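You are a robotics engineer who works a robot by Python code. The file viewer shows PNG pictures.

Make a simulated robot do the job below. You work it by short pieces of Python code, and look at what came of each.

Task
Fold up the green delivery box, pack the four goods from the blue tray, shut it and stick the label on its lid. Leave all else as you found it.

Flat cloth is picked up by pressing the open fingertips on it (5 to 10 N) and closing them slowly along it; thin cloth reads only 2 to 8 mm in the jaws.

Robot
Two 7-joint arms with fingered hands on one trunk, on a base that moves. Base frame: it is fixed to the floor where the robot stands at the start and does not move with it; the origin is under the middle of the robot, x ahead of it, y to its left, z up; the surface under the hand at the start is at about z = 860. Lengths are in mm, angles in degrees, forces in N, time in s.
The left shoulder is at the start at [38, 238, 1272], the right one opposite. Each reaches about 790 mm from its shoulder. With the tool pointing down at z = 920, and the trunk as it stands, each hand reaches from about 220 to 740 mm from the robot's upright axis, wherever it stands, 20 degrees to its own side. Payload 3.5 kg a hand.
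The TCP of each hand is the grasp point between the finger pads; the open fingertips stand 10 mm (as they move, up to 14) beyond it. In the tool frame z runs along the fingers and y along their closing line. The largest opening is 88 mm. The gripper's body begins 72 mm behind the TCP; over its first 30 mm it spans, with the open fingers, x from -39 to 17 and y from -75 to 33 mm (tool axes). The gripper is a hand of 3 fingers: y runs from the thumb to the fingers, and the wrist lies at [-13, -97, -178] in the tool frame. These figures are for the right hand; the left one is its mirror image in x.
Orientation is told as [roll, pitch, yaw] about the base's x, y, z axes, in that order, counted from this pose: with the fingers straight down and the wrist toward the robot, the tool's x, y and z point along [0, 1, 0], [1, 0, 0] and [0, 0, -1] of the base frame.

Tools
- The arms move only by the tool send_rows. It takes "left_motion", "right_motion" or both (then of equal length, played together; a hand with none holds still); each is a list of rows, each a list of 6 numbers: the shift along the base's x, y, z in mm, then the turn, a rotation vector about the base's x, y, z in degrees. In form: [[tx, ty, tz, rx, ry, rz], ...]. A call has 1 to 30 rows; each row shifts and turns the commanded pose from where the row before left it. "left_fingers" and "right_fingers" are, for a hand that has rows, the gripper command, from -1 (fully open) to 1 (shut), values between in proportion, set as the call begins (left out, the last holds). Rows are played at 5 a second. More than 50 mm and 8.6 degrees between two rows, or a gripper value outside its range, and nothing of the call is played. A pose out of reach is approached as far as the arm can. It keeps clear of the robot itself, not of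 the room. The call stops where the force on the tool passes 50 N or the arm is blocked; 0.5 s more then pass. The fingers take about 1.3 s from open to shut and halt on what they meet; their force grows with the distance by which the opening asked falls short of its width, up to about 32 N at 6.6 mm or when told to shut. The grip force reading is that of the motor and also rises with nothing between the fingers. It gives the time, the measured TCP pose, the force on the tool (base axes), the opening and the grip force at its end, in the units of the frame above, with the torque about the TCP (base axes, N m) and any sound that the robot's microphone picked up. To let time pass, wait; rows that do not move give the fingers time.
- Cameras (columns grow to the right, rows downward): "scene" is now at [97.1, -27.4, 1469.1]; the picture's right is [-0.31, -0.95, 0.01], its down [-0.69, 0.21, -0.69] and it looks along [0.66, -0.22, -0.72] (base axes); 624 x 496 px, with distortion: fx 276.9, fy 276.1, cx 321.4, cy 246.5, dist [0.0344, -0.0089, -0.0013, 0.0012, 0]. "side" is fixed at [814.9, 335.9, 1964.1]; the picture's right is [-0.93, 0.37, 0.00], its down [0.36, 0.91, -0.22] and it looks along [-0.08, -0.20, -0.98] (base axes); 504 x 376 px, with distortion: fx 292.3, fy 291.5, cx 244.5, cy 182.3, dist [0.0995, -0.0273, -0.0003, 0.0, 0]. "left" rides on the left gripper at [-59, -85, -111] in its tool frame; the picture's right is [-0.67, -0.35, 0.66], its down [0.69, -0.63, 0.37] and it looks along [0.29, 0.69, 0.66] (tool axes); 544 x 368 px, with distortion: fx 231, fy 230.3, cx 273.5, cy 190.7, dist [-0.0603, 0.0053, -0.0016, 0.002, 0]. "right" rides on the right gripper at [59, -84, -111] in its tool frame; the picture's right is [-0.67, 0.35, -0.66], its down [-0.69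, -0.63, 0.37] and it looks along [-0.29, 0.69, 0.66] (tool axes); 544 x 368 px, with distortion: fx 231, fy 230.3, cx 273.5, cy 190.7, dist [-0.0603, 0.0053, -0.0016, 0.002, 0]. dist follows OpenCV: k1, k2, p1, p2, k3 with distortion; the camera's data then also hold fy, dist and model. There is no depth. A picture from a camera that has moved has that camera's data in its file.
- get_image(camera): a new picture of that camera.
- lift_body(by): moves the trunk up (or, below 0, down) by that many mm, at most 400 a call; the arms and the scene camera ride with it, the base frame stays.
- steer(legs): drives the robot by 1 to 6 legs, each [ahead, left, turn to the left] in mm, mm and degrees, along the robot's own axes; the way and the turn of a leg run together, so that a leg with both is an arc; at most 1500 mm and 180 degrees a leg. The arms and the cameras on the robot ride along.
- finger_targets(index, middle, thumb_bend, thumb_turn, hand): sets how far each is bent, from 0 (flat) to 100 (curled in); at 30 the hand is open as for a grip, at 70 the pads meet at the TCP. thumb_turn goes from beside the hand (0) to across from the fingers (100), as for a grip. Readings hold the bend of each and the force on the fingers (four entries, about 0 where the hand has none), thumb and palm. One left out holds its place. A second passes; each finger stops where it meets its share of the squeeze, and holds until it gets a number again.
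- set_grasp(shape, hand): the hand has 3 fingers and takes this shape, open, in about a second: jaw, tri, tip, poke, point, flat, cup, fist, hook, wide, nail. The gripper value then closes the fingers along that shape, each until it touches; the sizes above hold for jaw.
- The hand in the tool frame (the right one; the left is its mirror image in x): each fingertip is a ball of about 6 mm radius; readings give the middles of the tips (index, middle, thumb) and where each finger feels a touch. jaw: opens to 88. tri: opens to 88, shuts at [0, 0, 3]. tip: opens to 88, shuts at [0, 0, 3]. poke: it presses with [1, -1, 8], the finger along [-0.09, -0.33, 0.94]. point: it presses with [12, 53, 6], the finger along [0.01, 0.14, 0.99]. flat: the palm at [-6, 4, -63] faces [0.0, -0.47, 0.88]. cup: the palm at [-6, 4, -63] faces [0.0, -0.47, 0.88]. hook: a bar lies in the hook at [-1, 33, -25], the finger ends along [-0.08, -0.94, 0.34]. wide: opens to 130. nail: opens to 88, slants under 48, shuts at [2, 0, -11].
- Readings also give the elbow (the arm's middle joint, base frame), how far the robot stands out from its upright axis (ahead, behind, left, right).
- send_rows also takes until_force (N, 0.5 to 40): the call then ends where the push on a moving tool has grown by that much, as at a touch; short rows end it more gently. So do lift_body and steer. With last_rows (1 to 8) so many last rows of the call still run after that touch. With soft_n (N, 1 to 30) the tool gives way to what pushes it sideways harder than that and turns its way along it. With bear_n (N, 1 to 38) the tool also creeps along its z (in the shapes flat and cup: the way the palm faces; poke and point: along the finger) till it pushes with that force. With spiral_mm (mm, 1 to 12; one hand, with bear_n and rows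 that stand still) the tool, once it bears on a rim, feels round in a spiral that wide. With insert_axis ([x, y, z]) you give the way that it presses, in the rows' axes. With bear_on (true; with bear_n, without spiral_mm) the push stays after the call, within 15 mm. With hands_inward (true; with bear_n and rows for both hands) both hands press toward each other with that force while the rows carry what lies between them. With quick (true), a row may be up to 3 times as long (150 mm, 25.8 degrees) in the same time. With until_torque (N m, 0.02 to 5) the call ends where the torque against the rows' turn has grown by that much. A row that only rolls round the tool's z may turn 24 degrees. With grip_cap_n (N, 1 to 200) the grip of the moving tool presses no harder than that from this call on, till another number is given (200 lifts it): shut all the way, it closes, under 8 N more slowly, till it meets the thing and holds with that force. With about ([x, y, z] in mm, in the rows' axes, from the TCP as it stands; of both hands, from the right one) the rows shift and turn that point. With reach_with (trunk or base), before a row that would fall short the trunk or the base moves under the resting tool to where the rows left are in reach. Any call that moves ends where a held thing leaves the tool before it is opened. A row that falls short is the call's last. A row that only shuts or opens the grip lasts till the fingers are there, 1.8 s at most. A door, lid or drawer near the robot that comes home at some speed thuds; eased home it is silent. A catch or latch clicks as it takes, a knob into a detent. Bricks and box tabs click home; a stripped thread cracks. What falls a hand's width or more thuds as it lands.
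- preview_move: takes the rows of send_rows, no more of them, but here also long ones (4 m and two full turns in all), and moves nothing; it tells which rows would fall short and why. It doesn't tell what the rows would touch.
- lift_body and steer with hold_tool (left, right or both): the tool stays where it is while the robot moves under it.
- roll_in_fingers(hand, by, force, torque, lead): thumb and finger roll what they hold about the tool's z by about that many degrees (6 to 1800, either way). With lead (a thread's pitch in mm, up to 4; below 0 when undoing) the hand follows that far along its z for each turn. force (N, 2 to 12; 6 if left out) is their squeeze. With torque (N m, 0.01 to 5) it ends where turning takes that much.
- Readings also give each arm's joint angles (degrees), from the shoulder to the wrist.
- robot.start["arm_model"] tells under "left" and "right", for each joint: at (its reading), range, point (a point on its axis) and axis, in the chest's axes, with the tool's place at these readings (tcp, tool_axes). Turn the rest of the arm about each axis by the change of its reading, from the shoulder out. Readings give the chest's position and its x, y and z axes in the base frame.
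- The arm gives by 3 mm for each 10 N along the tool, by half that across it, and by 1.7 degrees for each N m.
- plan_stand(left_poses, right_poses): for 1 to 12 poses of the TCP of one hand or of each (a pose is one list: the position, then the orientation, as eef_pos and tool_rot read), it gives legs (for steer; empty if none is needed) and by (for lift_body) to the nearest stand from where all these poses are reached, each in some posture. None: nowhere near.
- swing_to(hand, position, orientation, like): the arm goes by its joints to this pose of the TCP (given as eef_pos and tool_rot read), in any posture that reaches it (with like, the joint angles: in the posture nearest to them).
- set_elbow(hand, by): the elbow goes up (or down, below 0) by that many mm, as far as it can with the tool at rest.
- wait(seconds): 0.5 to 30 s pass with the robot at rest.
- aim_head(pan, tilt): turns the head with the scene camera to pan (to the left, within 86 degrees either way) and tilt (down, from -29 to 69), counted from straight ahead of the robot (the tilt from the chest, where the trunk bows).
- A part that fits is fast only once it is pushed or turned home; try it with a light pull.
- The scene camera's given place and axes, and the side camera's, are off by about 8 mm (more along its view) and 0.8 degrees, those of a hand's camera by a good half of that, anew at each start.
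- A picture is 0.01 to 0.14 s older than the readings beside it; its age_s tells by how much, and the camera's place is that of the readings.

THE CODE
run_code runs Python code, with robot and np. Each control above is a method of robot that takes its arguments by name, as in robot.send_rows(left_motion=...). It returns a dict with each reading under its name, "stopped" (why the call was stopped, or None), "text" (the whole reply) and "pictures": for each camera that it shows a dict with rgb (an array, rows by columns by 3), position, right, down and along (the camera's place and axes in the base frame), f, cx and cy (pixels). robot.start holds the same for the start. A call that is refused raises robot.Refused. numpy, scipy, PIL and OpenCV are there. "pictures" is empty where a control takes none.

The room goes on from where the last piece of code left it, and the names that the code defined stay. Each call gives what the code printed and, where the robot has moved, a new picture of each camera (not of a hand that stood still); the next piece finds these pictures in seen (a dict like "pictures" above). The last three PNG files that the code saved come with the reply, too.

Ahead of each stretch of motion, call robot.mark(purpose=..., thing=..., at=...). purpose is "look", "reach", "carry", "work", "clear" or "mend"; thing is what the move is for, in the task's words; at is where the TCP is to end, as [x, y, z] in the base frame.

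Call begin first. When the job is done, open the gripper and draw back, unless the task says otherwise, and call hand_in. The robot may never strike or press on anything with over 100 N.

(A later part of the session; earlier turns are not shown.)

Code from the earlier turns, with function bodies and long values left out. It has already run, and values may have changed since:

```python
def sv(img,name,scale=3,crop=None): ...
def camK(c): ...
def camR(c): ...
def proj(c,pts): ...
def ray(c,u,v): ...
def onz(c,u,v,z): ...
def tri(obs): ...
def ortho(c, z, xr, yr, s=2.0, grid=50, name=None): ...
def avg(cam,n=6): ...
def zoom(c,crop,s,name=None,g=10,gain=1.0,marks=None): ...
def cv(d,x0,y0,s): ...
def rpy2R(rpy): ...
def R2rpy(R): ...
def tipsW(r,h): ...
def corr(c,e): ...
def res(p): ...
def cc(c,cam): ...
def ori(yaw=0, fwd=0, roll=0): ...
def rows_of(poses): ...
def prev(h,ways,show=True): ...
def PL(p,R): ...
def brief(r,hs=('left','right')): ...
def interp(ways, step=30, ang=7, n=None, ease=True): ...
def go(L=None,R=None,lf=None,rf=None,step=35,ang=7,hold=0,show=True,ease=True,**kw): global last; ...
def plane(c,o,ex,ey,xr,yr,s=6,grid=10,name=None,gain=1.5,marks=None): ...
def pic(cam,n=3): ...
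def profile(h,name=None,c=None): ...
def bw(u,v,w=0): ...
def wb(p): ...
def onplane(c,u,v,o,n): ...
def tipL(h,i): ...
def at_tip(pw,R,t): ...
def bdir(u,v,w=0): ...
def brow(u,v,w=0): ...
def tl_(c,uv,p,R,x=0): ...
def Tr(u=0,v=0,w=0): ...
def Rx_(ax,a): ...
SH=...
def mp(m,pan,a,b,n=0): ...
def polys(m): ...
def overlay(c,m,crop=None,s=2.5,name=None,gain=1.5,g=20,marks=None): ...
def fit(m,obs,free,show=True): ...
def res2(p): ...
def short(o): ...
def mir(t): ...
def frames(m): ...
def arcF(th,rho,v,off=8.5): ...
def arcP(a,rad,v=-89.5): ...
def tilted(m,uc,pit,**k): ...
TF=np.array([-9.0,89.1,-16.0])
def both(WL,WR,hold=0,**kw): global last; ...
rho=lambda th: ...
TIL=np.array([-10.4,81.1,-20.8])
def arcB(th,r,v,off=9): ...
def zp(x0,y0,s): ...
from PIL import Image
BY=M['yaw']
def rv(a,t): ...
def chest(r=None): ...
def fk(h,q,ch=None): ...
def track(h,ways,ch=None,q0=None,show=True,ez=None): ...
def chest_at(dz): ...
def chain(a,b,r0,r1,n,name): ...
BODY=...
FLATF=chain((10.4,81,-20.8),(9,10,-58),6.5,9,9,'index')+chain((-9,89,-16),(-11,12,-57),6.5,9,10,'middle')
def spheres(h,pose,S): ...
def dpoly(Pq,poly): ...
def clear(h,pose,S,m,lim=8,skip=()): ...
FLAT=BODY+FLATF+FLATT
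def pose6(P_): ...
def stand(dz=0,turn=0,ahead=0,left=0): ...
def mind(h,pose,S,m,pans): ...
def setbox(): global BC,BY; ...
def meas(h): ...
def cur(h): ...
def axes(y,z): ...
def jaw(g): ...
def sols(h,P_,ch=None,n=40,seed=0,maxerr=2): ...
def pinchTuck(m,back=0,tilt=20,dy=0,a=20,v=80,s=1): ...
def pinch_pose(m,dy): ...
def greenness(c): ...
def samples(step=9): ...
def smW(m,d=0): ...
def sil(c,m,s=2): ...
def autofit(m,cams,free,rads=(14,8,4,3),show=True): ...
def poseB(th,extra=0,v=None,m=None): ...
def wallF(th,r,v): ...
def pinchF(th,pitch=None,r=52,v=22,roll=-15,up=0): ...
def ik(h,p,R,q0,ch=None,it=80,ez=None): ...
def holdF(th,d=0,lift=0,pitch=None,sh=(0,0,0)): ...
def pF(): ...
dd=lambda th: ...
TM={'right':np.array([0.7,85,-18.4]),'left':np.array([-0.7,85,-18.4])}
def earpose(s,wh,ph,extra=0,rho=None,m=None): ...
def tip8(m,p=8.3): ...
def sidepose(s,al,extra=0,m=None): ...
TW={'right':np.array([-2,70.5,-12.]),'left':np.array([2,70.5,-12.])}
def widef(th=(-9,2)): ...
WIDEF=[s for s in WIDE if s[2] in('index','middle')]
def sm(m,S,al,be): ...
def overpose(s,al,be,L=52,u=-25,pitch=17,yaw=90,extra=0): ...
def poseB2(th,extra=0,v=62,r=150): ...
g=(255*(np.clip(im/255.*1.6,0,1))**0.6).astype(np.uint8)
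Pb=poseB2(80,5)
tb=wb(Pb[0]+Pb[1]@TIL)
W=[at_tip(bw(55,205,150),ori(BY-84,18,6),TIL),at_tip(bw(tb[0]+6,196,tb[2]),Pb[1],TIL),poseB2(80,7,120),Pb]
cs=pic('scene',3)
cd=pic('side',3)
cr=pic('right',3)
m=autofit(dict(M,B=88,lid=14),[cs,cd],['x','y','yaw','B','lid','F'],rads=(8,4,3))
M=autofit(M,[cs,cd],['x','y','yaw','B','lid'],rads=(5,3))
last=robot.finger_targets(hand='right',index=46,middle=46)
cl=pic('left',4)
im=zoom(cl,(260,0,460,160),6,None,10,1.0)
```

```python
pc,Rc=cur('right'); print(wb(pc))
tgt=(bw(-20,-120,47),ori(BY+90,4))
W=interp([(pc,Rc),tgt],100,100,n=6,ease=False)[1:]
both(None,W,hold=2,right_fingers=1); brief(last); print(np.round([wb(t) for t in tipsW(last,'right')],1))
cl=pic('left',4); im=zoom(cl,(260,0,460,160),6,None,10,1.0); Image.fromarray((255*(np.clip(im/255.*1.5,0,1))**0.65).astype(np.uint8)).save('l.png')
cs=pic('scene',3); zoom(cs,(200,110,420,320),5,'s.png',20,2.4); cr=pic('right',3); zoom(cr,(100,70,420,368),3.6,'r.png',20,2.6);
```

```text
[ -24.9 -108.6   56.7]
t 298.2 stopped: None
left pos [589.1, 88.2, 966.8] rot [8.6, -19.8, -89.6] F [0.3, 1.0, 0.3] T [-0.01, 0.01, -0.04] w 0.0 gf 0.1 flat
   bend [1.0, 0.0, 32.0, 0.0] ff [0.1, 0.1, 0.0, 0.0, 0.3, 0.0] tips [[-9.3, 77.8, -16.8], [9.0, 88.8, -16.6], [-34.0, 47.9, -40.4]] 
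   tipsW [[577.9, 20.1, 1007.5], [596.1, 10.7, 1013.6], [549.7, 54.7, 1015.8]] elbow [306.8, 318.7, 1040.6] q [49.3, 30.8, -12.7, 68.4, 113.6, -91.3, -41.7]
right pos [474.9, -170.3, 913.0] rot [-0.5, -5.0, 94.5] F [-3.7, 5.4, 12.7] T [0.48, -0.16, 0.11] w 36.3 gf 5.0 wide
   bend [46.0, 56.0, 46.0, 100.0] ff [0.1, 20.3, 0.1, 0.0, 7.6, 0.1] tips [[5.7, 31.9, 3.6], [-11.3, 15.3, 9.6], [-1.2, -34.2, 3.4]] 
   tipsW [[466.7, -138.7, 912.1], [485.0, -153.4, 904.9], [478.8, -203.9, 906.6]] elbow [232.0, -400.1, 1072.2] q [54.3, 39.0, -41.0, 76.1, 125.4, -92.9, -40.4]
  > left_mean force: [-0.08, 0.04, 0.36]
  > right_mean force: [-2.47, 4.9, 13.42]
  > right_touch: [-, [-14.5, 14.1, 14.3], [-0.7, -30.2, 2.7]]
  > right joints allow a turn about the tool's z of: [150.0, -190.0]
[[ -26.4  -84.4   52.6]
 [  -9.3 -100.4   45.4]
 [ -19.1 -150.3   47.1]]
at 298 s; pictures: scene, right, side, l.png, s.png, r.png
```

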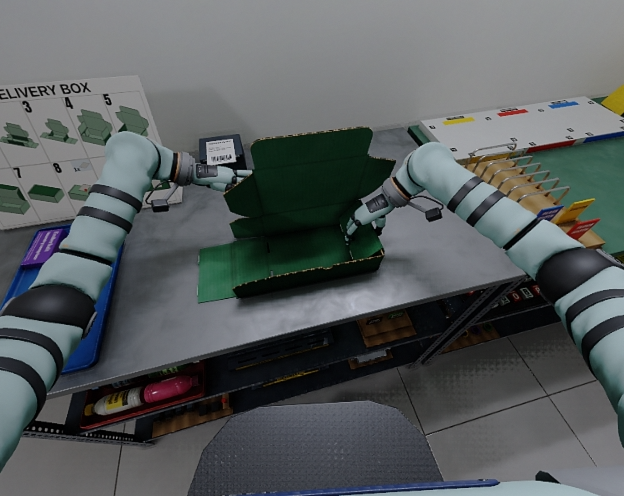

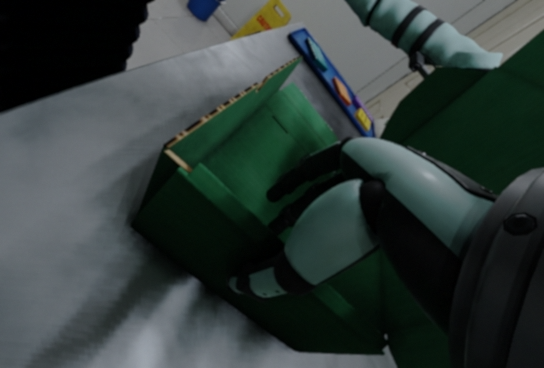

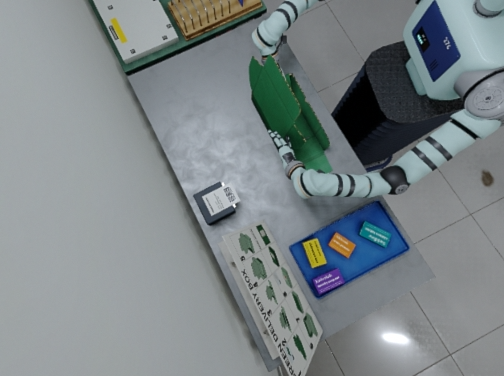

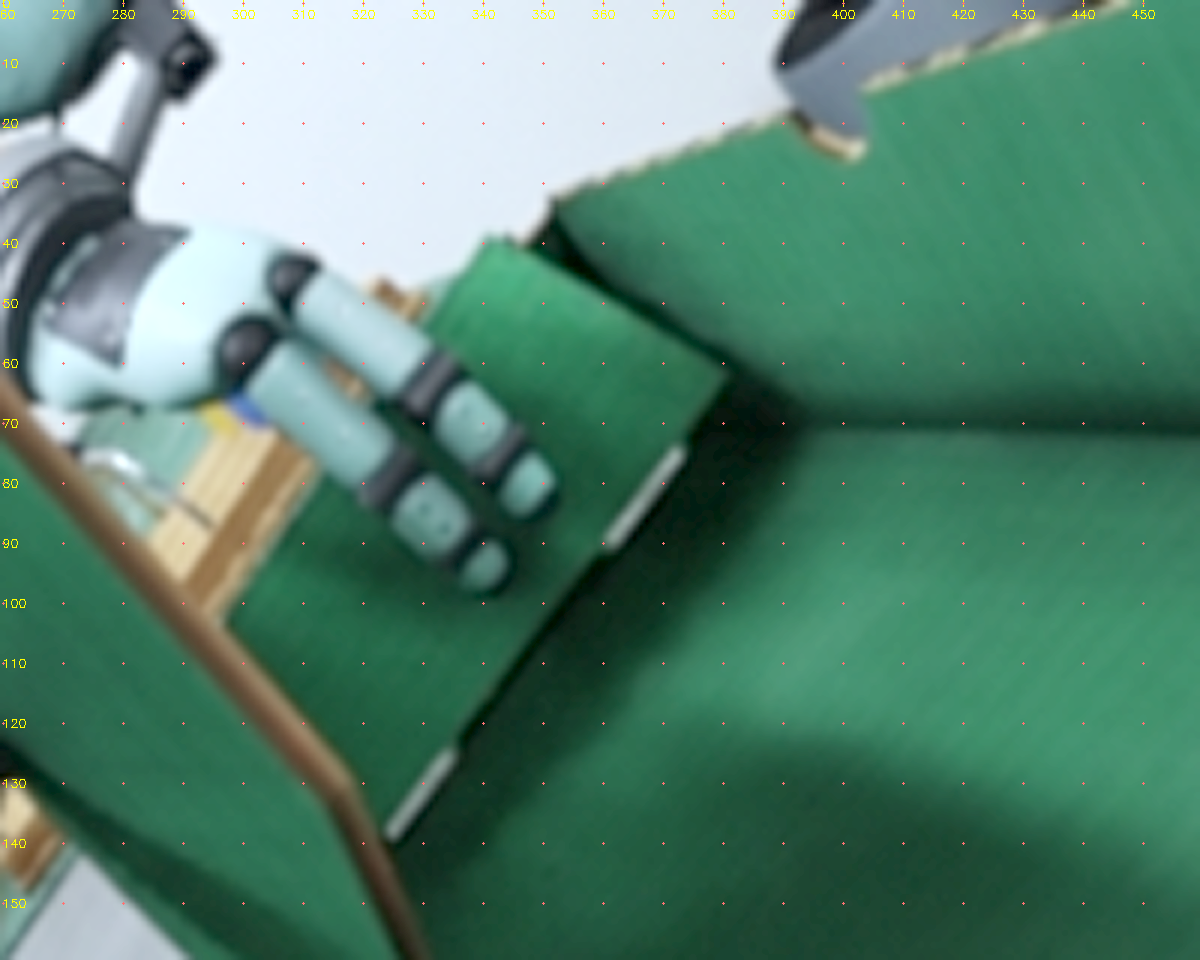

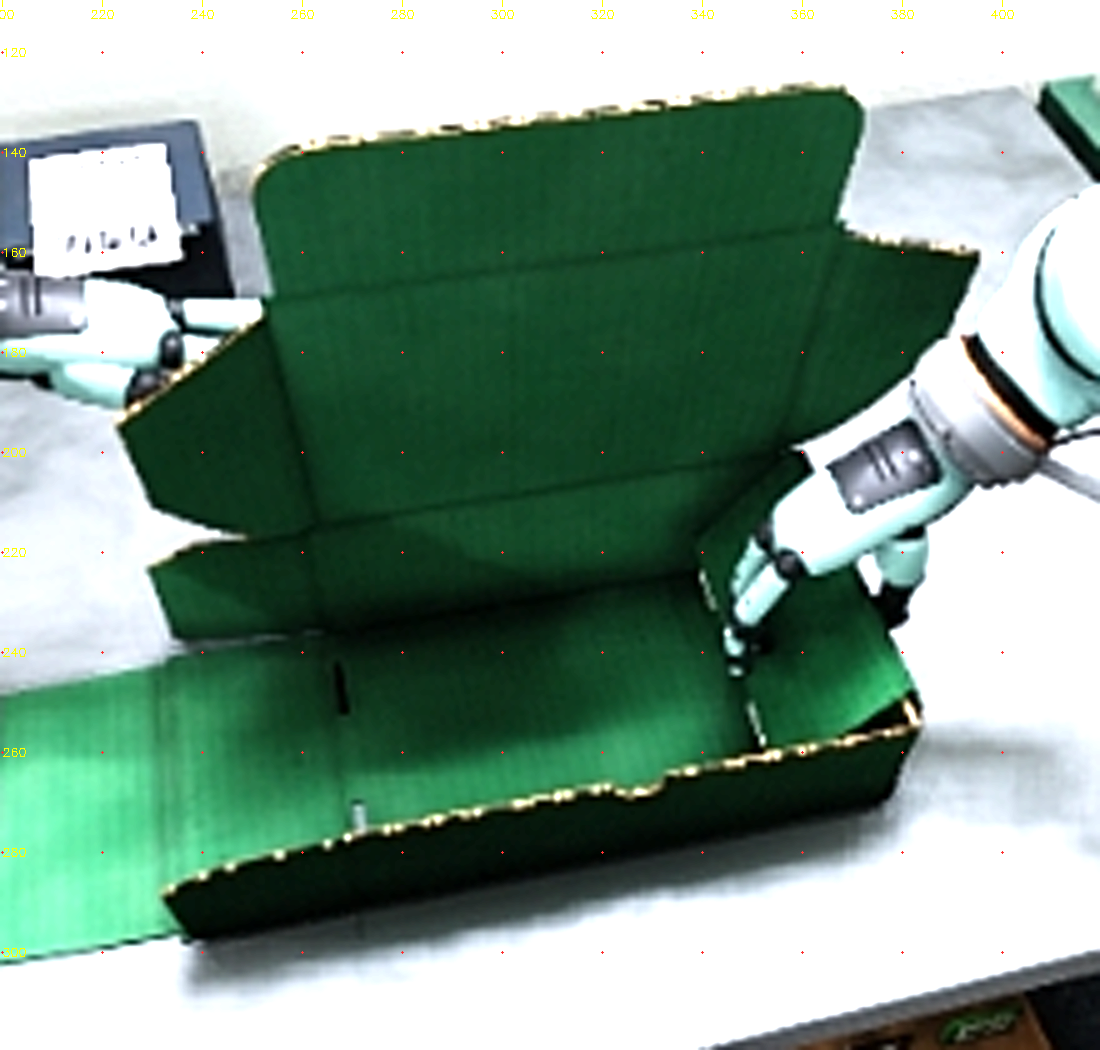

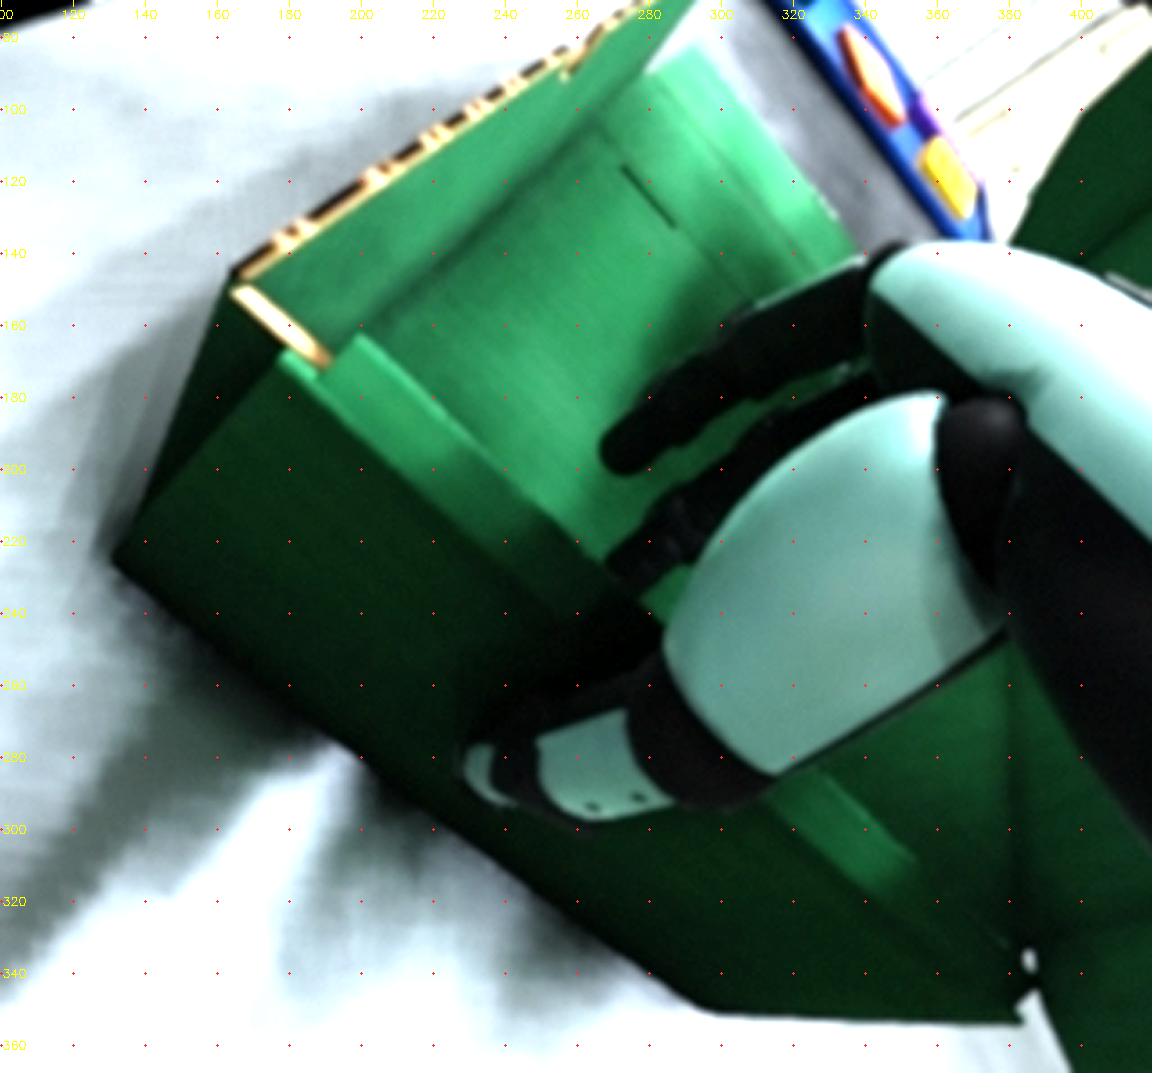

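```python
import inspect
cs=pic('scene',4); cd=pic('side',4); cr=pic('right',4); cl=pic('left',4)
zoom(cs,(150,100,500,420),3,'a.png',20,1.4)
zoom(cr,(0,0,544,368),2,'b.png',40,1.4)
zoom(cd,(180,100,380,260),5,'c.png',20,1.4)
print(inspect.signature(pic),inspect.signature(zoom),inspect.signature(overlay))
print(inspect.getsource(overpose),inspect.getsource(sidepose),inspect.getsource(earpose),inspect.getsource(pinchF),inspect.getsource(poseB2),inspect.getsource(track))
```

```text
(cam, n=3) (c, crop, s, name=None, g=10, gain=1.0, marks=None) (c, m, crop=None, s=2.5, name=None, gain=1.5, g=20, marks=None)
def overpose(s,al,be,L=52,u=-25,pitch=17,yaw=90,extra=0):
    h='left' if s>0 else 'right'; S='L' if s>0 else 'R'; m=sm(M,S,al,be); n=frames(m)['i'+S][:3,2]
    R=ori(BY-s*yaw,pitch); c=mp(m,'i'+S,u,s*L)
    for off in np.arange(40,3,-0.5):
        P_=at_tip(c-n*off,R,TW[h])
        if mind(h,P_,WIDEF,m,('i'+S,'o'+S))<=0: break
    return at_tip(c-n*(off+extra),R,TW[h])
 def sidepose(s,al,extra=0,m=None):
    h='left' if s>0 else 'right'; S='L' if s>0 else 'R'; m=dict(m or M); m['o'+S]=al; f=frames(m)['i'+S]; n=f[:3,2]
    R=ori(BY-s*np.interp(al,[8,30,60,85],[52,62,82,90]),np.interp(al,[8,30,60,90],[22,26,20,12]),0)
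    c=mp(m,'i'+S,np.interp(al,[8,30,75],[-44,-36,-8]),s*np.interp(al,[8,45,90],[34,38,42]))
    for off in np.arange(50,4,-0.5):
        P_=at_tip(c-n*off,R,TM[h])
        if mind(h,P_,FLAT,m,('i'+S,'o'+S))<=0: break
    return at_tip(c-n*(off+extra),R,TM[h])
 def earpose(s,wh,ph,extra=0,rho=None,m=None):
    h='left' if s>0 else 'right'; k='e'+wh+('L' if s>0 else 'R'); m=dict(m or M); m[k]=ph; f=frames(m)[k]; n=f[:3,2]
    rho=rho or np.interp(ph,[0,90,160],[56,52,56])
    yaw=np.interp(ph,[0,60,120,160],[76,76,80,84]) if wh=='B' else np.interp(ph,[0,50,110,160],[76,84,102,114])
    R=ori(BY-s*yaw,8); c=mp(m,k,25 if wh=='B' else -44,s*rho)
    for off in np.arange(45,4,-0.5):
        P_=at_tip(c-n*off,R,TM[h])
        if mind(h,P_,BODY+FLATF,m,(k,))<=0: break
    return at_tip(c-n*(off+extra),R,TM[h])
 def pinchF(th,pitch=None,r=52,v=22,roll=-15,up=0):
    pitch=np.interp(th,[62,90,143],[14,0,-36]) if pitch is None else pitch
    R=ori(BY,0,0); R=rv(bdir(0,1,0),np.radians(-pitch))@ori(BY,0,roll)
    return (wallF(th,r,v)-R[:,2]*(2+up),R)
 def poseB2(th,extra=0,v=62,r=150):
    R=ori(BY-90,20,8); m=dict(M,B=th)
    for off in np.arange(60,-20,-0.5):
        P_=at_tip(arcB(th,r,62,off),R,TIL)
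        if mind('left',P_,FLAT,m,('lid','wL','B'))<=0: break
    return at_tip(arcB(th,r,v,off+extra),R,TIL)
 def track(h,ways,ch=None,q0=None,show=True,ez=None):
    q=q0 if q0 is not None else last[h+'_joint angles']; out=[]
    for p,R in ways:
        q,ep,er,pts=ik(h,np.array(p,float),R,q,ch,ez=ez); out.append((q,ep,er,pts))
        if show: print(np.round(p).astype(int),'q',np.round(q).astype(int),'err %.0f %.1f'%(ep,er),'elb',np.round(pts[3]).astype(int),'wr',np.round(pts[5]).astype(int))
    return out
at 298 s; pictures: a.png, b.png, c.png
```

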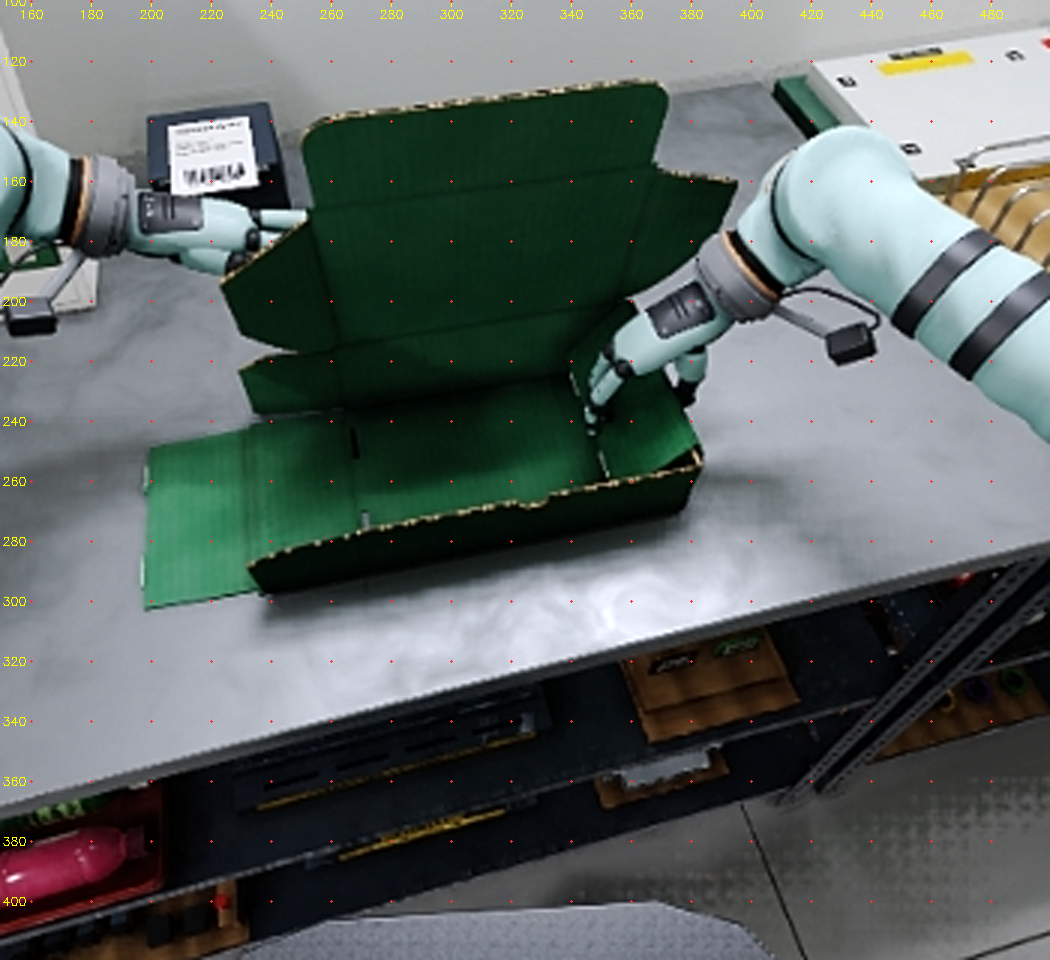

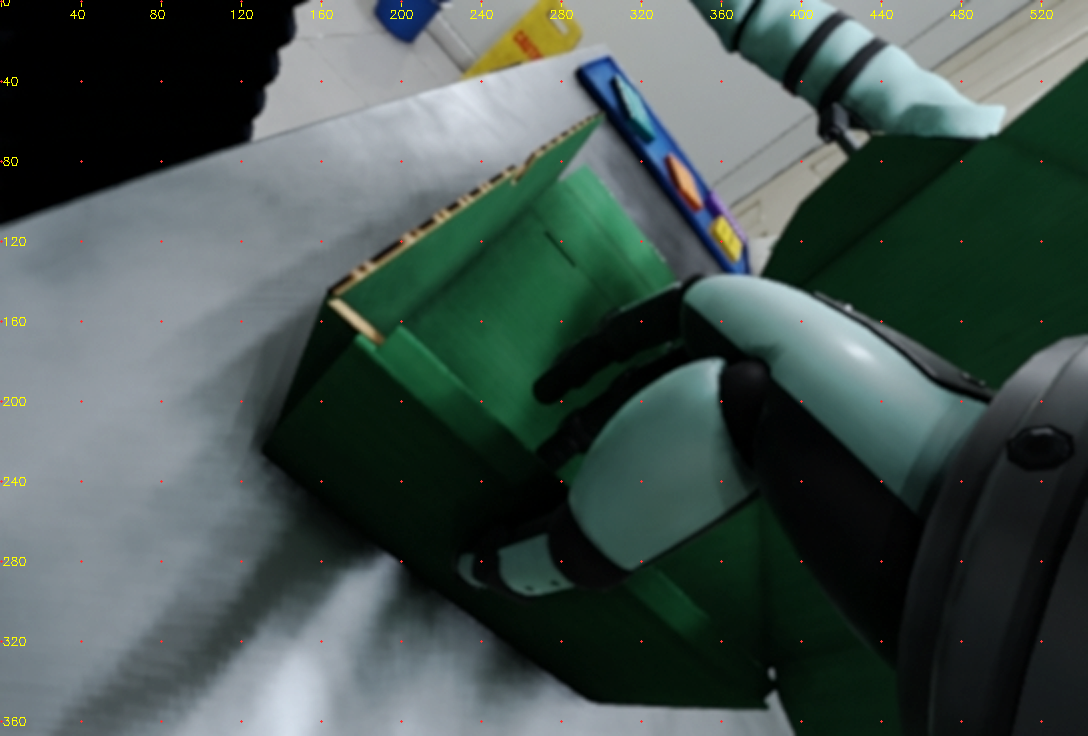

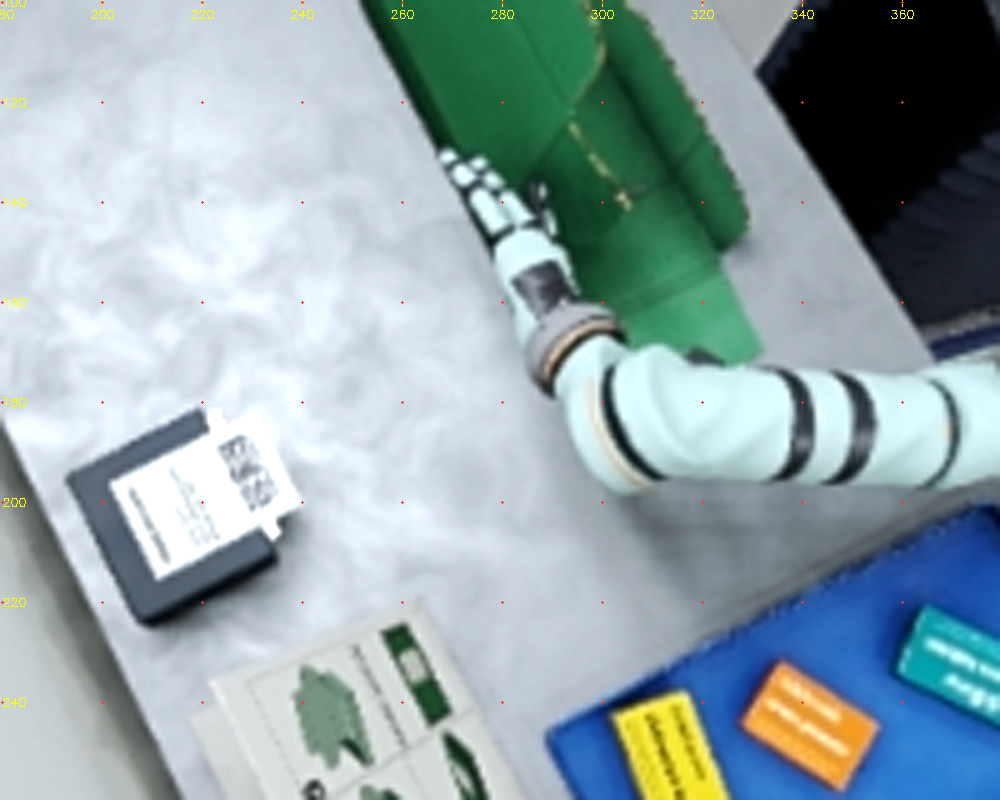

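```python
m=dict(M,y=-69,F=78); m=sm(m,'R',88,138)
m=autofit(m,[cs,cd,cr],['x','y','yaw','F','B','lid','wL','wR','oR','eFL','eBL'],(10,6,4,3))
overlay(cs,m,(180,110,420,320),4.5,'a.png',2.0)
overlay(cr,m,(100,40,460,368),3,'b.png',2.2)
overlay(cd,m,(200,30,360,200),6,'c.png',1.6)
m1=m
```

```text
{'x': 486.3, 'y': -74.4, 'yaw': 3.7, 'F': 84.0, 'B': 85.0, 'lid': 18.7, 'wL': 22.6, 'wR': -2.0, 'oR': 90.0, 'eFL': -0.6, 'eBL': -5.2} n 469 med 0.65
at 298 s; pictures: a.png, b.png, c.png
```

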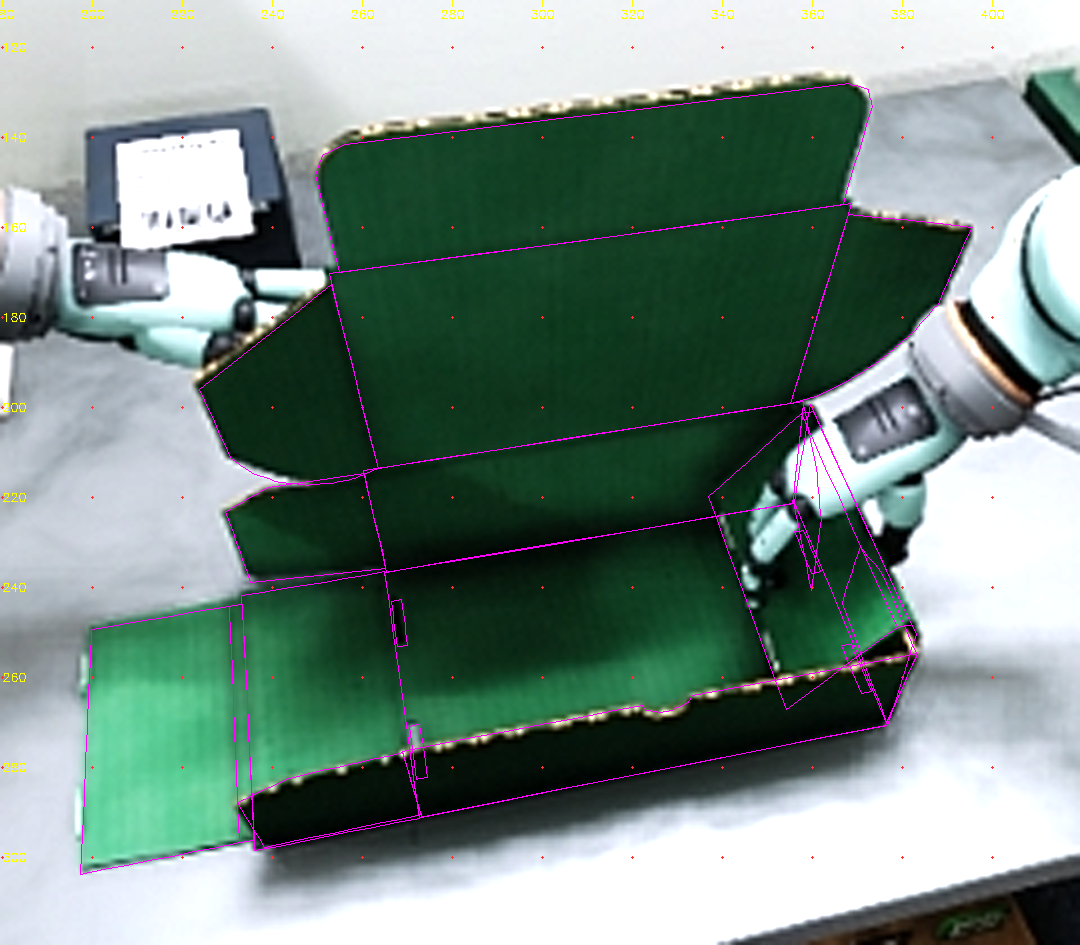

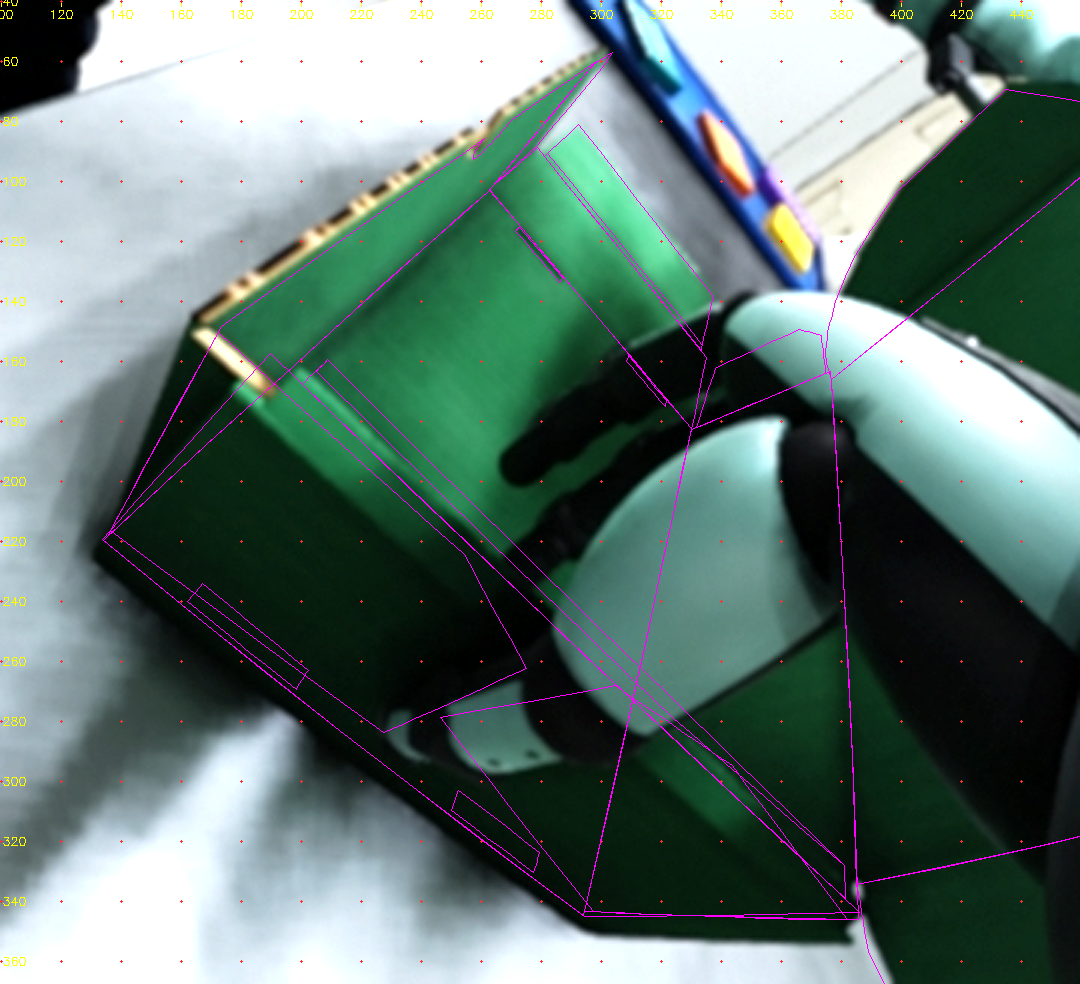

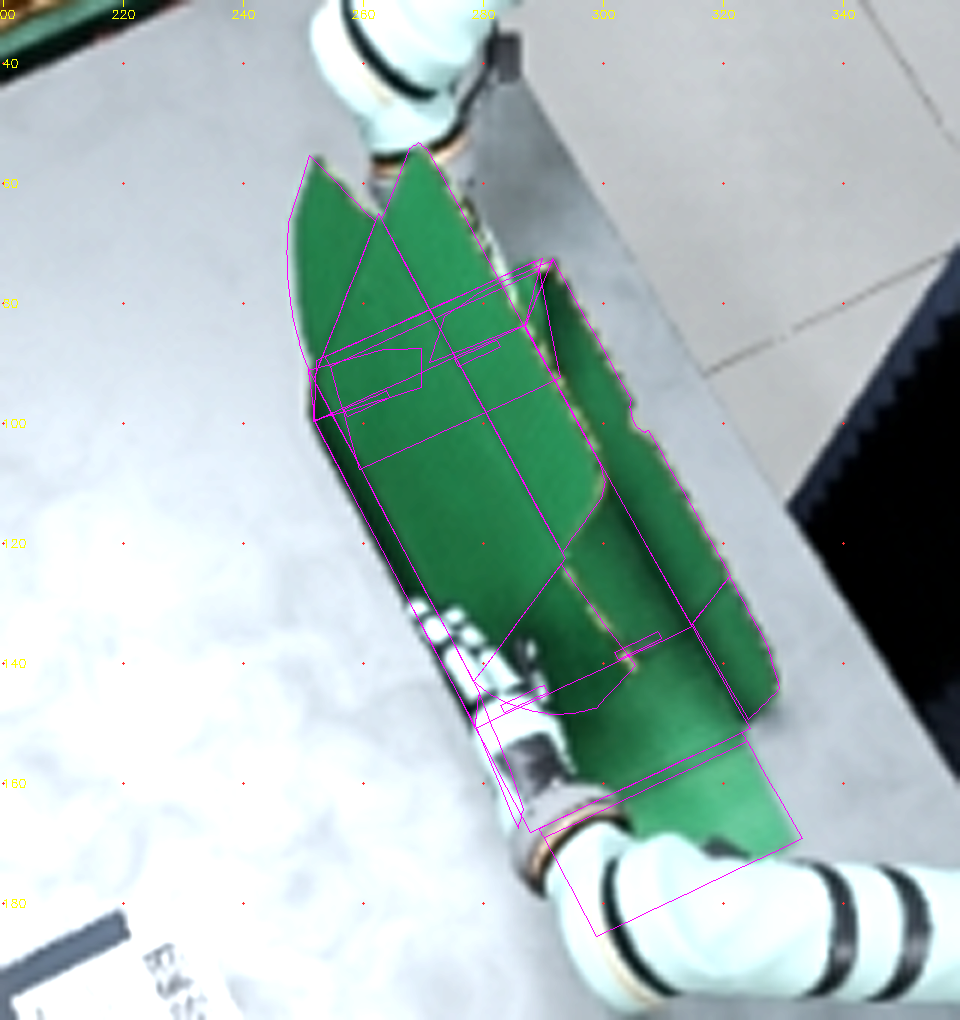

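```python
cr=pic('right',8); cs=pic('scene',8); cl=pic('left',4)
zoom(cr,(140,130,280,250),8,'a.png',10,2.6)
zoom(cs,(325,190,400,280),11,'b.png',10,2.8)
zoom(cl,(0,0,544,368),2,'c.png',40,1.6)
print(last['text'])
```

```text
clock: 298.2
left_eef_pos: [589.1, 88.2, 966.8]
left_tool_rot: [8.6, -19.8, -89.6]
left_ft_force: [0.3, 1.0, 0.3]
left_mean force: [-0.08, 0.04, 0.36]
left_torque: [-0.01, 0.01, -0.04]
left_gripper_width: 0.0
left_gripper_force: 0.1
left_shape: flat
left_bend: [1.0, 0.0, 32.0, 0.0]
left_finger forces: [0.1, 0.1, 0.0, 0.0, 0.3, 0.0]
left_fingertips: [[-9.3, 77.8, -16.8], [9.0, 88.8, -16.6], [-34.0, 47.9, -40.4]]
left_joint angles: [49.3, 30.8, -12.7, 68.4, 113.6, -91.3, -41.7]
left_elbow: [306.8, 318.7, 1040.6]
right_eef_pos: [474.9, -170.3, 913.0]
right_tool_rot: [-0.5, -5.0, 94.5]
right_ft_force: [-3.7, 5.4, 12.7]
right_mean force: [-2.47, 4.9, 13.42]
right_torque: [0.48, -0.16, 0.11]
right_gripper_width: 36.3
right_gripper_force: 5.0
right_shape: wide
right_bend: [46.0, 56.0, 46.0, 100.0]
right_finger forces: [0.1, 20.3, 0.1, 0.0, 7.6, 0.1]
right_fingertips: [[5.7, 31.9, 3.6], [-11.3, 15.3, 9.6], [-1.2, -34.2, 3.4]]
right_touch: [-, [-14.5, 14.1, 14.3], [-0.7, -30.2, 2.7]]
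right_joint angles: [54.3, 39.0, -41.0, 76.1, 125.4, -92.9, -40.4]
right_elbow: [232.0, -400.1, 1072.2]
right joints allow a turn about the tool's z of: [150.0, -190.0]
trunk travel left (down, up): [-278.0, 177.0]
robot x, y, heading: [-12.3, 0.9, -6.5]
stands out: [614.0, 243.0, 422.0, 449.0]
chest position: [-15.0, 4.7, 1202.1]
chest axes: [[0.9899, -0.1132, -0.0854], [0.1135, 0.9935, -0.0013], [0.085, -0.0084, 0.9963]]
head pan, tilt: [-3.0, 48.1]
at 298 s; pictures: a.png, b.png, c.png
```

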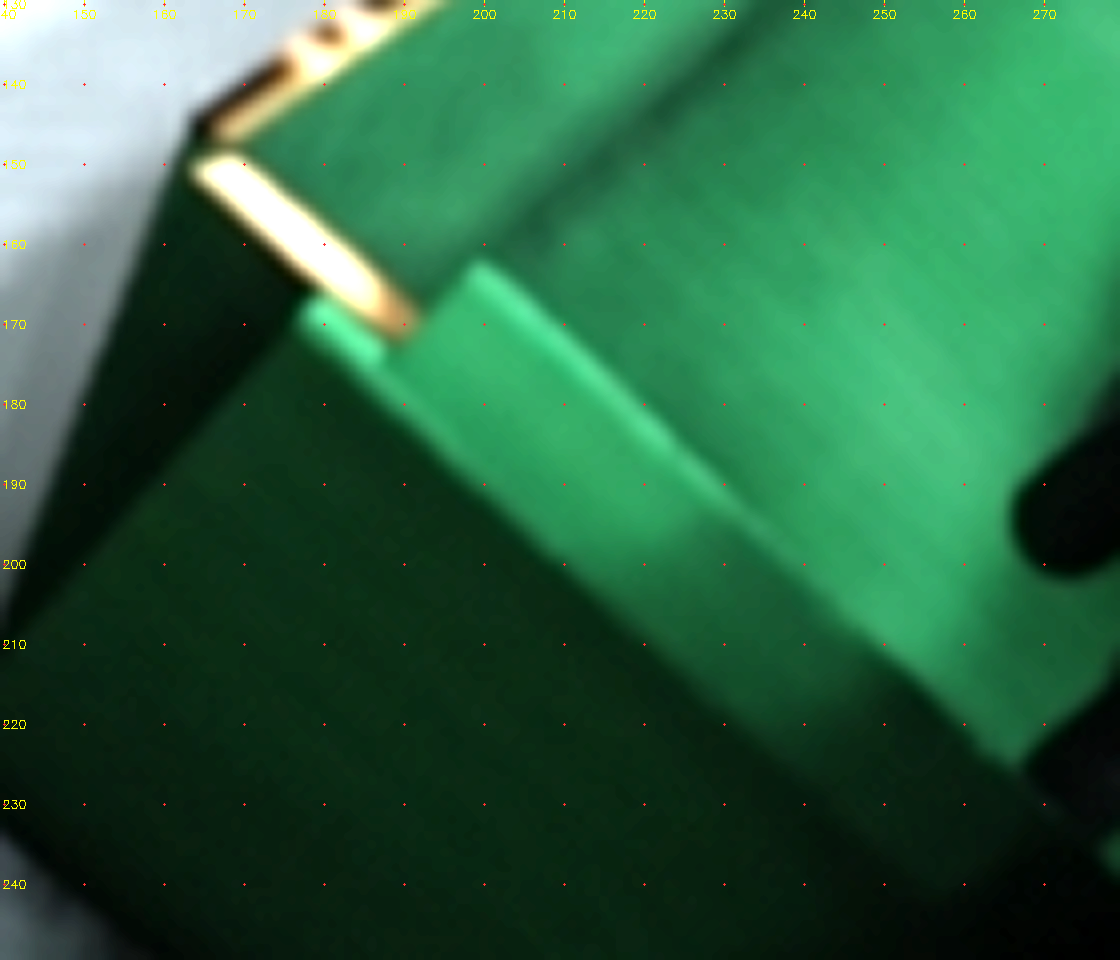

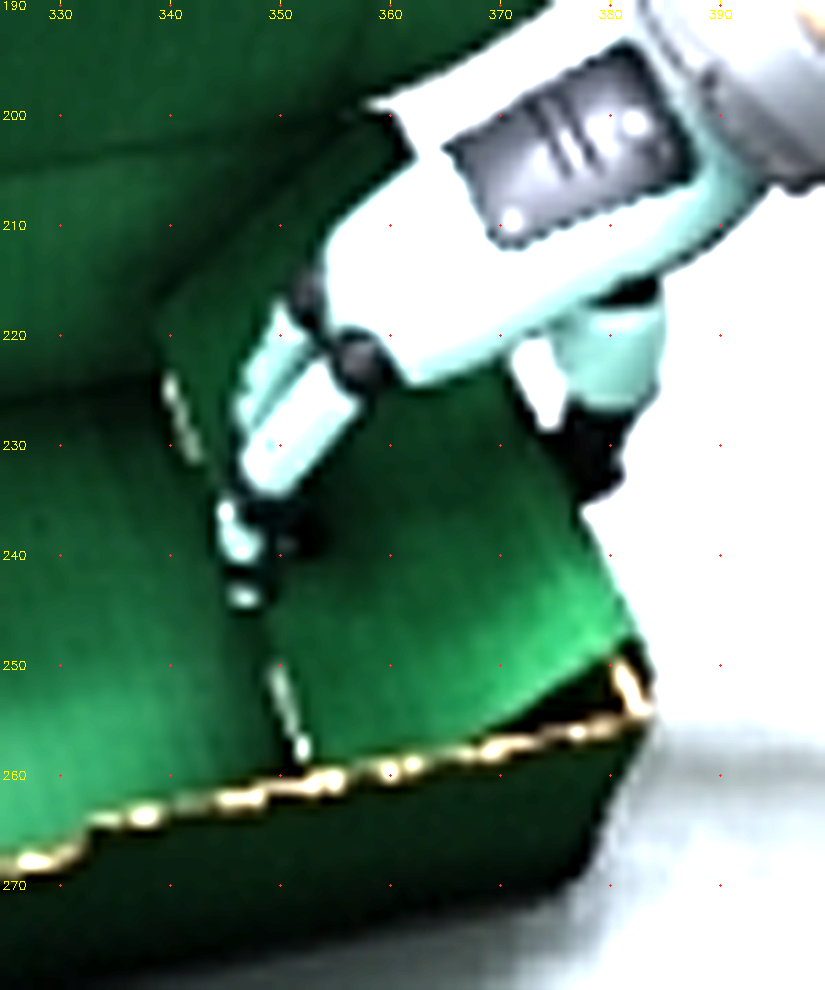

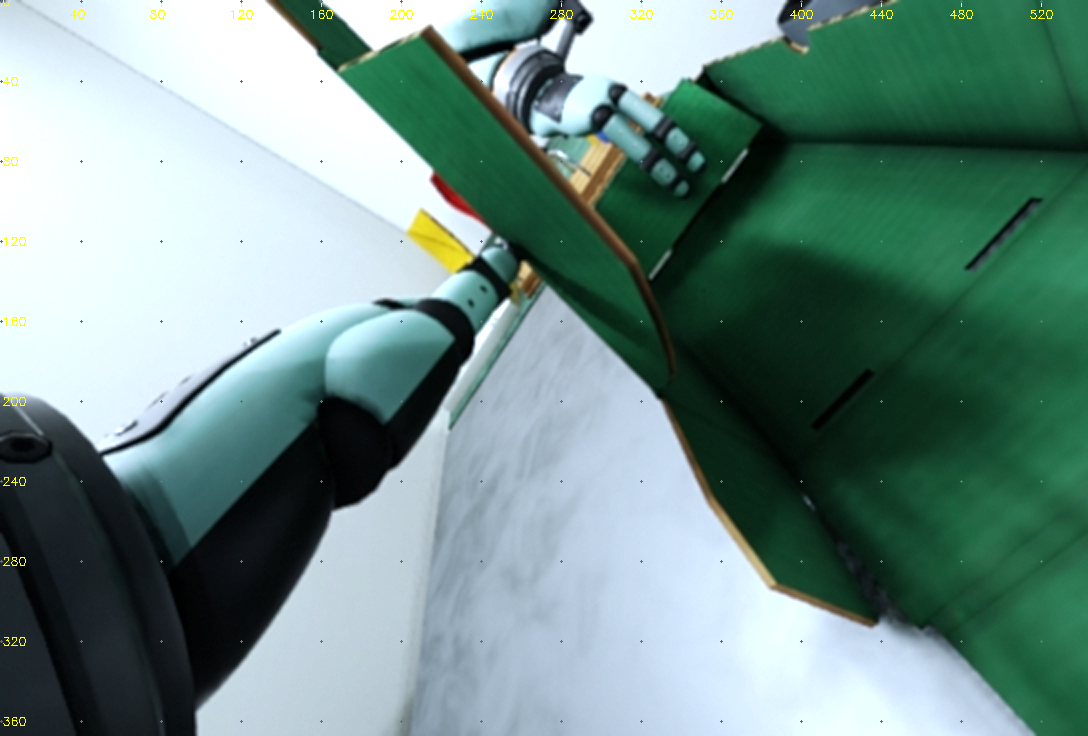

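```python
zoom(cr,(300,270,420,368),9,'a.png',10,4.5)
zoom(cl,(280,10,400,150),8,'b.png',10,2.4)
print(BODY,'\n',FLATF,'\n',WIDEF,'\n',TM,TW,TIL,TF)
print(SH)
```

```text
[(array([ -13.,  -97., -178.]), np.float64(42.0), 'wrist'), (array([ -13. ,  -80.5, -156. ]), np.float64(38.5), 'wrist'), (array([ -13.,  -64., -134.]), np.float64(35.0), 'wrist'), (array([ -18.,  -45., -112.]), np.float64(17.0), 'palm'), (array([ -17. ,  -31.8, -100. ]), np.float64(15.75), 'palm'), (array([-16. , -18.5, -88. ]), np.float64(14.5), 'palm'), (array([-15. ,  -5.2, -76. ]), np.float64(13.25), 'palm'), (array([-14.,   8., -64.]), np.float64(12.0), 'palm'), (array([   4.,  -45., -112.]), np.float64(17.0), 'palm'), (array([   5. ,  -31.8, -100. ]), np.float64(15.75), 'palm'), (array([  6. , -18.5, -88. ]), np.float64(14.5), 'palm'), (array([  7. ,  -5.2, -76. ]), np.float64(13.25), 'palm'), (array([  8.,   8., -64.]), np.float64(12.0), 'palm'), (array([  62.,  -91., -118.]), 22, 'cam')] 
 [(array([ 10.4,  81. , -20.8]), np.float64(6.5), 'index'), (array([ 10.2,  72.1, -25.5]), np.float64(6.8125), 'index'), (array([ 10.1,  63.2, -30.1]), np.float64(7.125), 'index'), (array([  9.9,  54.4, -34.8]), np.float64(7.4375), 'index'), (array([  9.7,  45.5, -39.4]), np.float64(7.75), 'index'), (array([  9.5,  36.6, -44. ]), np.float64(8.0625), 'index'), (array([  9.3,  27.8, -48.7]), np.float64(8.375), 'index'), (array([  9.2,  18.9, -53.4]), np.float64(8.6875), 'index'), (array([  9.,  10., -58.]), np.float64(9.0), 'index'), (array([ -9.,  89., -16.]), np.float64(6.5), 'middle'), (array([ -9.2,  80.4, -20.6]), np.float64(6.777777777777778), 'middle'), (array([ -9.4,  71.9, -25.1]), np.float64(7.055555555555555), 'middle'), (array([ -9.7,  63.3, -29.7]), np.float64(7.333333333333333), 'middle'), (array([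 -9.9,  54.8, -34.2]), np.float64(7.611111111111111), 'middle'), (array([-10.1,  46.2, -38.8]), np.float64(7.888888888888889), 'middle'), (array([-10.3,  37.7, -43.3]), np.float64(8.166666666666666), 'middle'), (array([-10.6,  29.1, -47.9]), np.float64(8.444444444444445), 'middle'), (array([-10.8,  20.6, -52.4]), np.float64(8.722222222222221), 'middle'), (array([-11.,  12., -57.]), np.float64(9.0), 'middle')] 
 [(array([  4.7,  70.5, -12. ]), np.float64(6.5), 'index'), (array([  4.7,  71.2, -20. ]), np.float64(7.0), 'index'), (array([  4.7,  72. , -28. ]), np.float64(7.5), 'index'), (array([  4.7,  72. , -28. ]), np.float64(7.5), 'index'), (array([  4.7,  62. , -38. ]), np.float64(8.0), 'index'), (array([  4.7,  52. , -48. ]), np.float64(8.5), 'index'), (array([  4.7,  52. , -48. ]), np.float64(8.5), 'index'), (array([  4.7,  38.3, -51. ]), np.float64(8.666666666666666), 'index'), (array([  4.7,  24.7, -54. ]), np.float64(8.833333333333334), 'index'), (array([  4.7,  11. , -57. ]), np.float64(9.0), 'index'), (array([ -9. ,  70.5, -12. ]), np.float64(6.5), 'middle'), (array([ -9. ,  71.2, -20. ]), np.float64(7.0), 'middle'), (array([ -9.,  72., -28.]), np.float64(7.5), 'middle'), (array([ -9.,  72., -28.]), np.float64(7.5), 'middle'), (array([ -9.,  62., -38.]), np.float64(8.0), 'middle'), (array([ -9.,  52., -48.]), np.float64(8.5), 'middle'), (array([ -9.,  52., -48.]), np.float64(8.5), 'middle'), (array([ -9. ,  38.3, -51. ]), np.float64(8.666666666666666), 'middle'), (array([ -9. ,  24.7, -54. ]), np.float64(8.833333333333334), 'middle'), (array([ -9.,  11., -57.]), np.float64(9.0), 'middle')] 
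 {'right': array([  0.7,  85. , -18.4]), 'left': array([ -0.7,  85. , -18.4])} {'right': array([ -2. ,  70.5, -12. ]), 'left': array([  2. ,  70.5, -12. ])} [-10.4  81.1 -20.8] [ -9.   89.1 -16. ]
{'base': [(-79.7, -120.8), (79.7, -120.8), (79.7, 120.8), (-79.7, 120.8)], 'F': [(0, -119.6), (-74.5, -119.6), (-74.5, -11.6), (-69, -10), (-64, -3), (-64, 3), (-69, 10), (-74.5, 11.6), (-74.5, 119.6), (0, 119.6)], 'B': [(0, -119.6), (75.3, -119.6), (75.3, 119.6), (0, 119.6)], 'lid': [(0, -112), (152.5, -112), (152.5, 112), (0, 112)], 'tuck': [(0, -108), (54, -108), (63, -104), (67, -95), (67, 95), (63, 104), (54, 108), (0, 108)], 'eFL': [(-3, 0), (-73, 0), (-70, 49.5), (-56.5, 74.5), (-3, 74.5)], 'eBL': [(3, 0), (73, 0), (70, 49.5), (56.5, 74.5), (3, 74.5)], 'oL': [(-80, 0), (80, 0), (80, 78.5), (-80, 78.5)], 'sL': [(-74, 0), (74, 0), (74, 7), (-74, 7)], 'iL': [(-74, 0), (74, 0), (74, 72.5), (-74, 72.5)], 'wL': [(0, 0), (2, 14), (8, 25), (18, 38), (32, 50), (48, 59), (67, 66), (122.5, 66), (146, 0)], 'eFR': [(-3, 0), (-73, 0), (-70, -49.5), (-56.5, -74.5), (-3, -74.5)], 'eBR': [(3, 0), (73, 0), (70, -49.5), (56.5, -74.5), (3, -74.5)], 'oR': [(-80, 0), (80, 0), (80, -78.5), (-80, -78.5)], 'sR': [(-74, 0), (74, 0), (74, -7), (-74, -7)], 'iR': [(-74, 0), (74, 0), (74, -72.5), (-74, -72.5)], 'wR': [(0, 0), (2, -14), (8, -25), (18, -38), (32, -50), (48, -59), (67, -66), (122.5, -66), (146, 0)]}
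at 298 s; pictures: a.png, b.png
```

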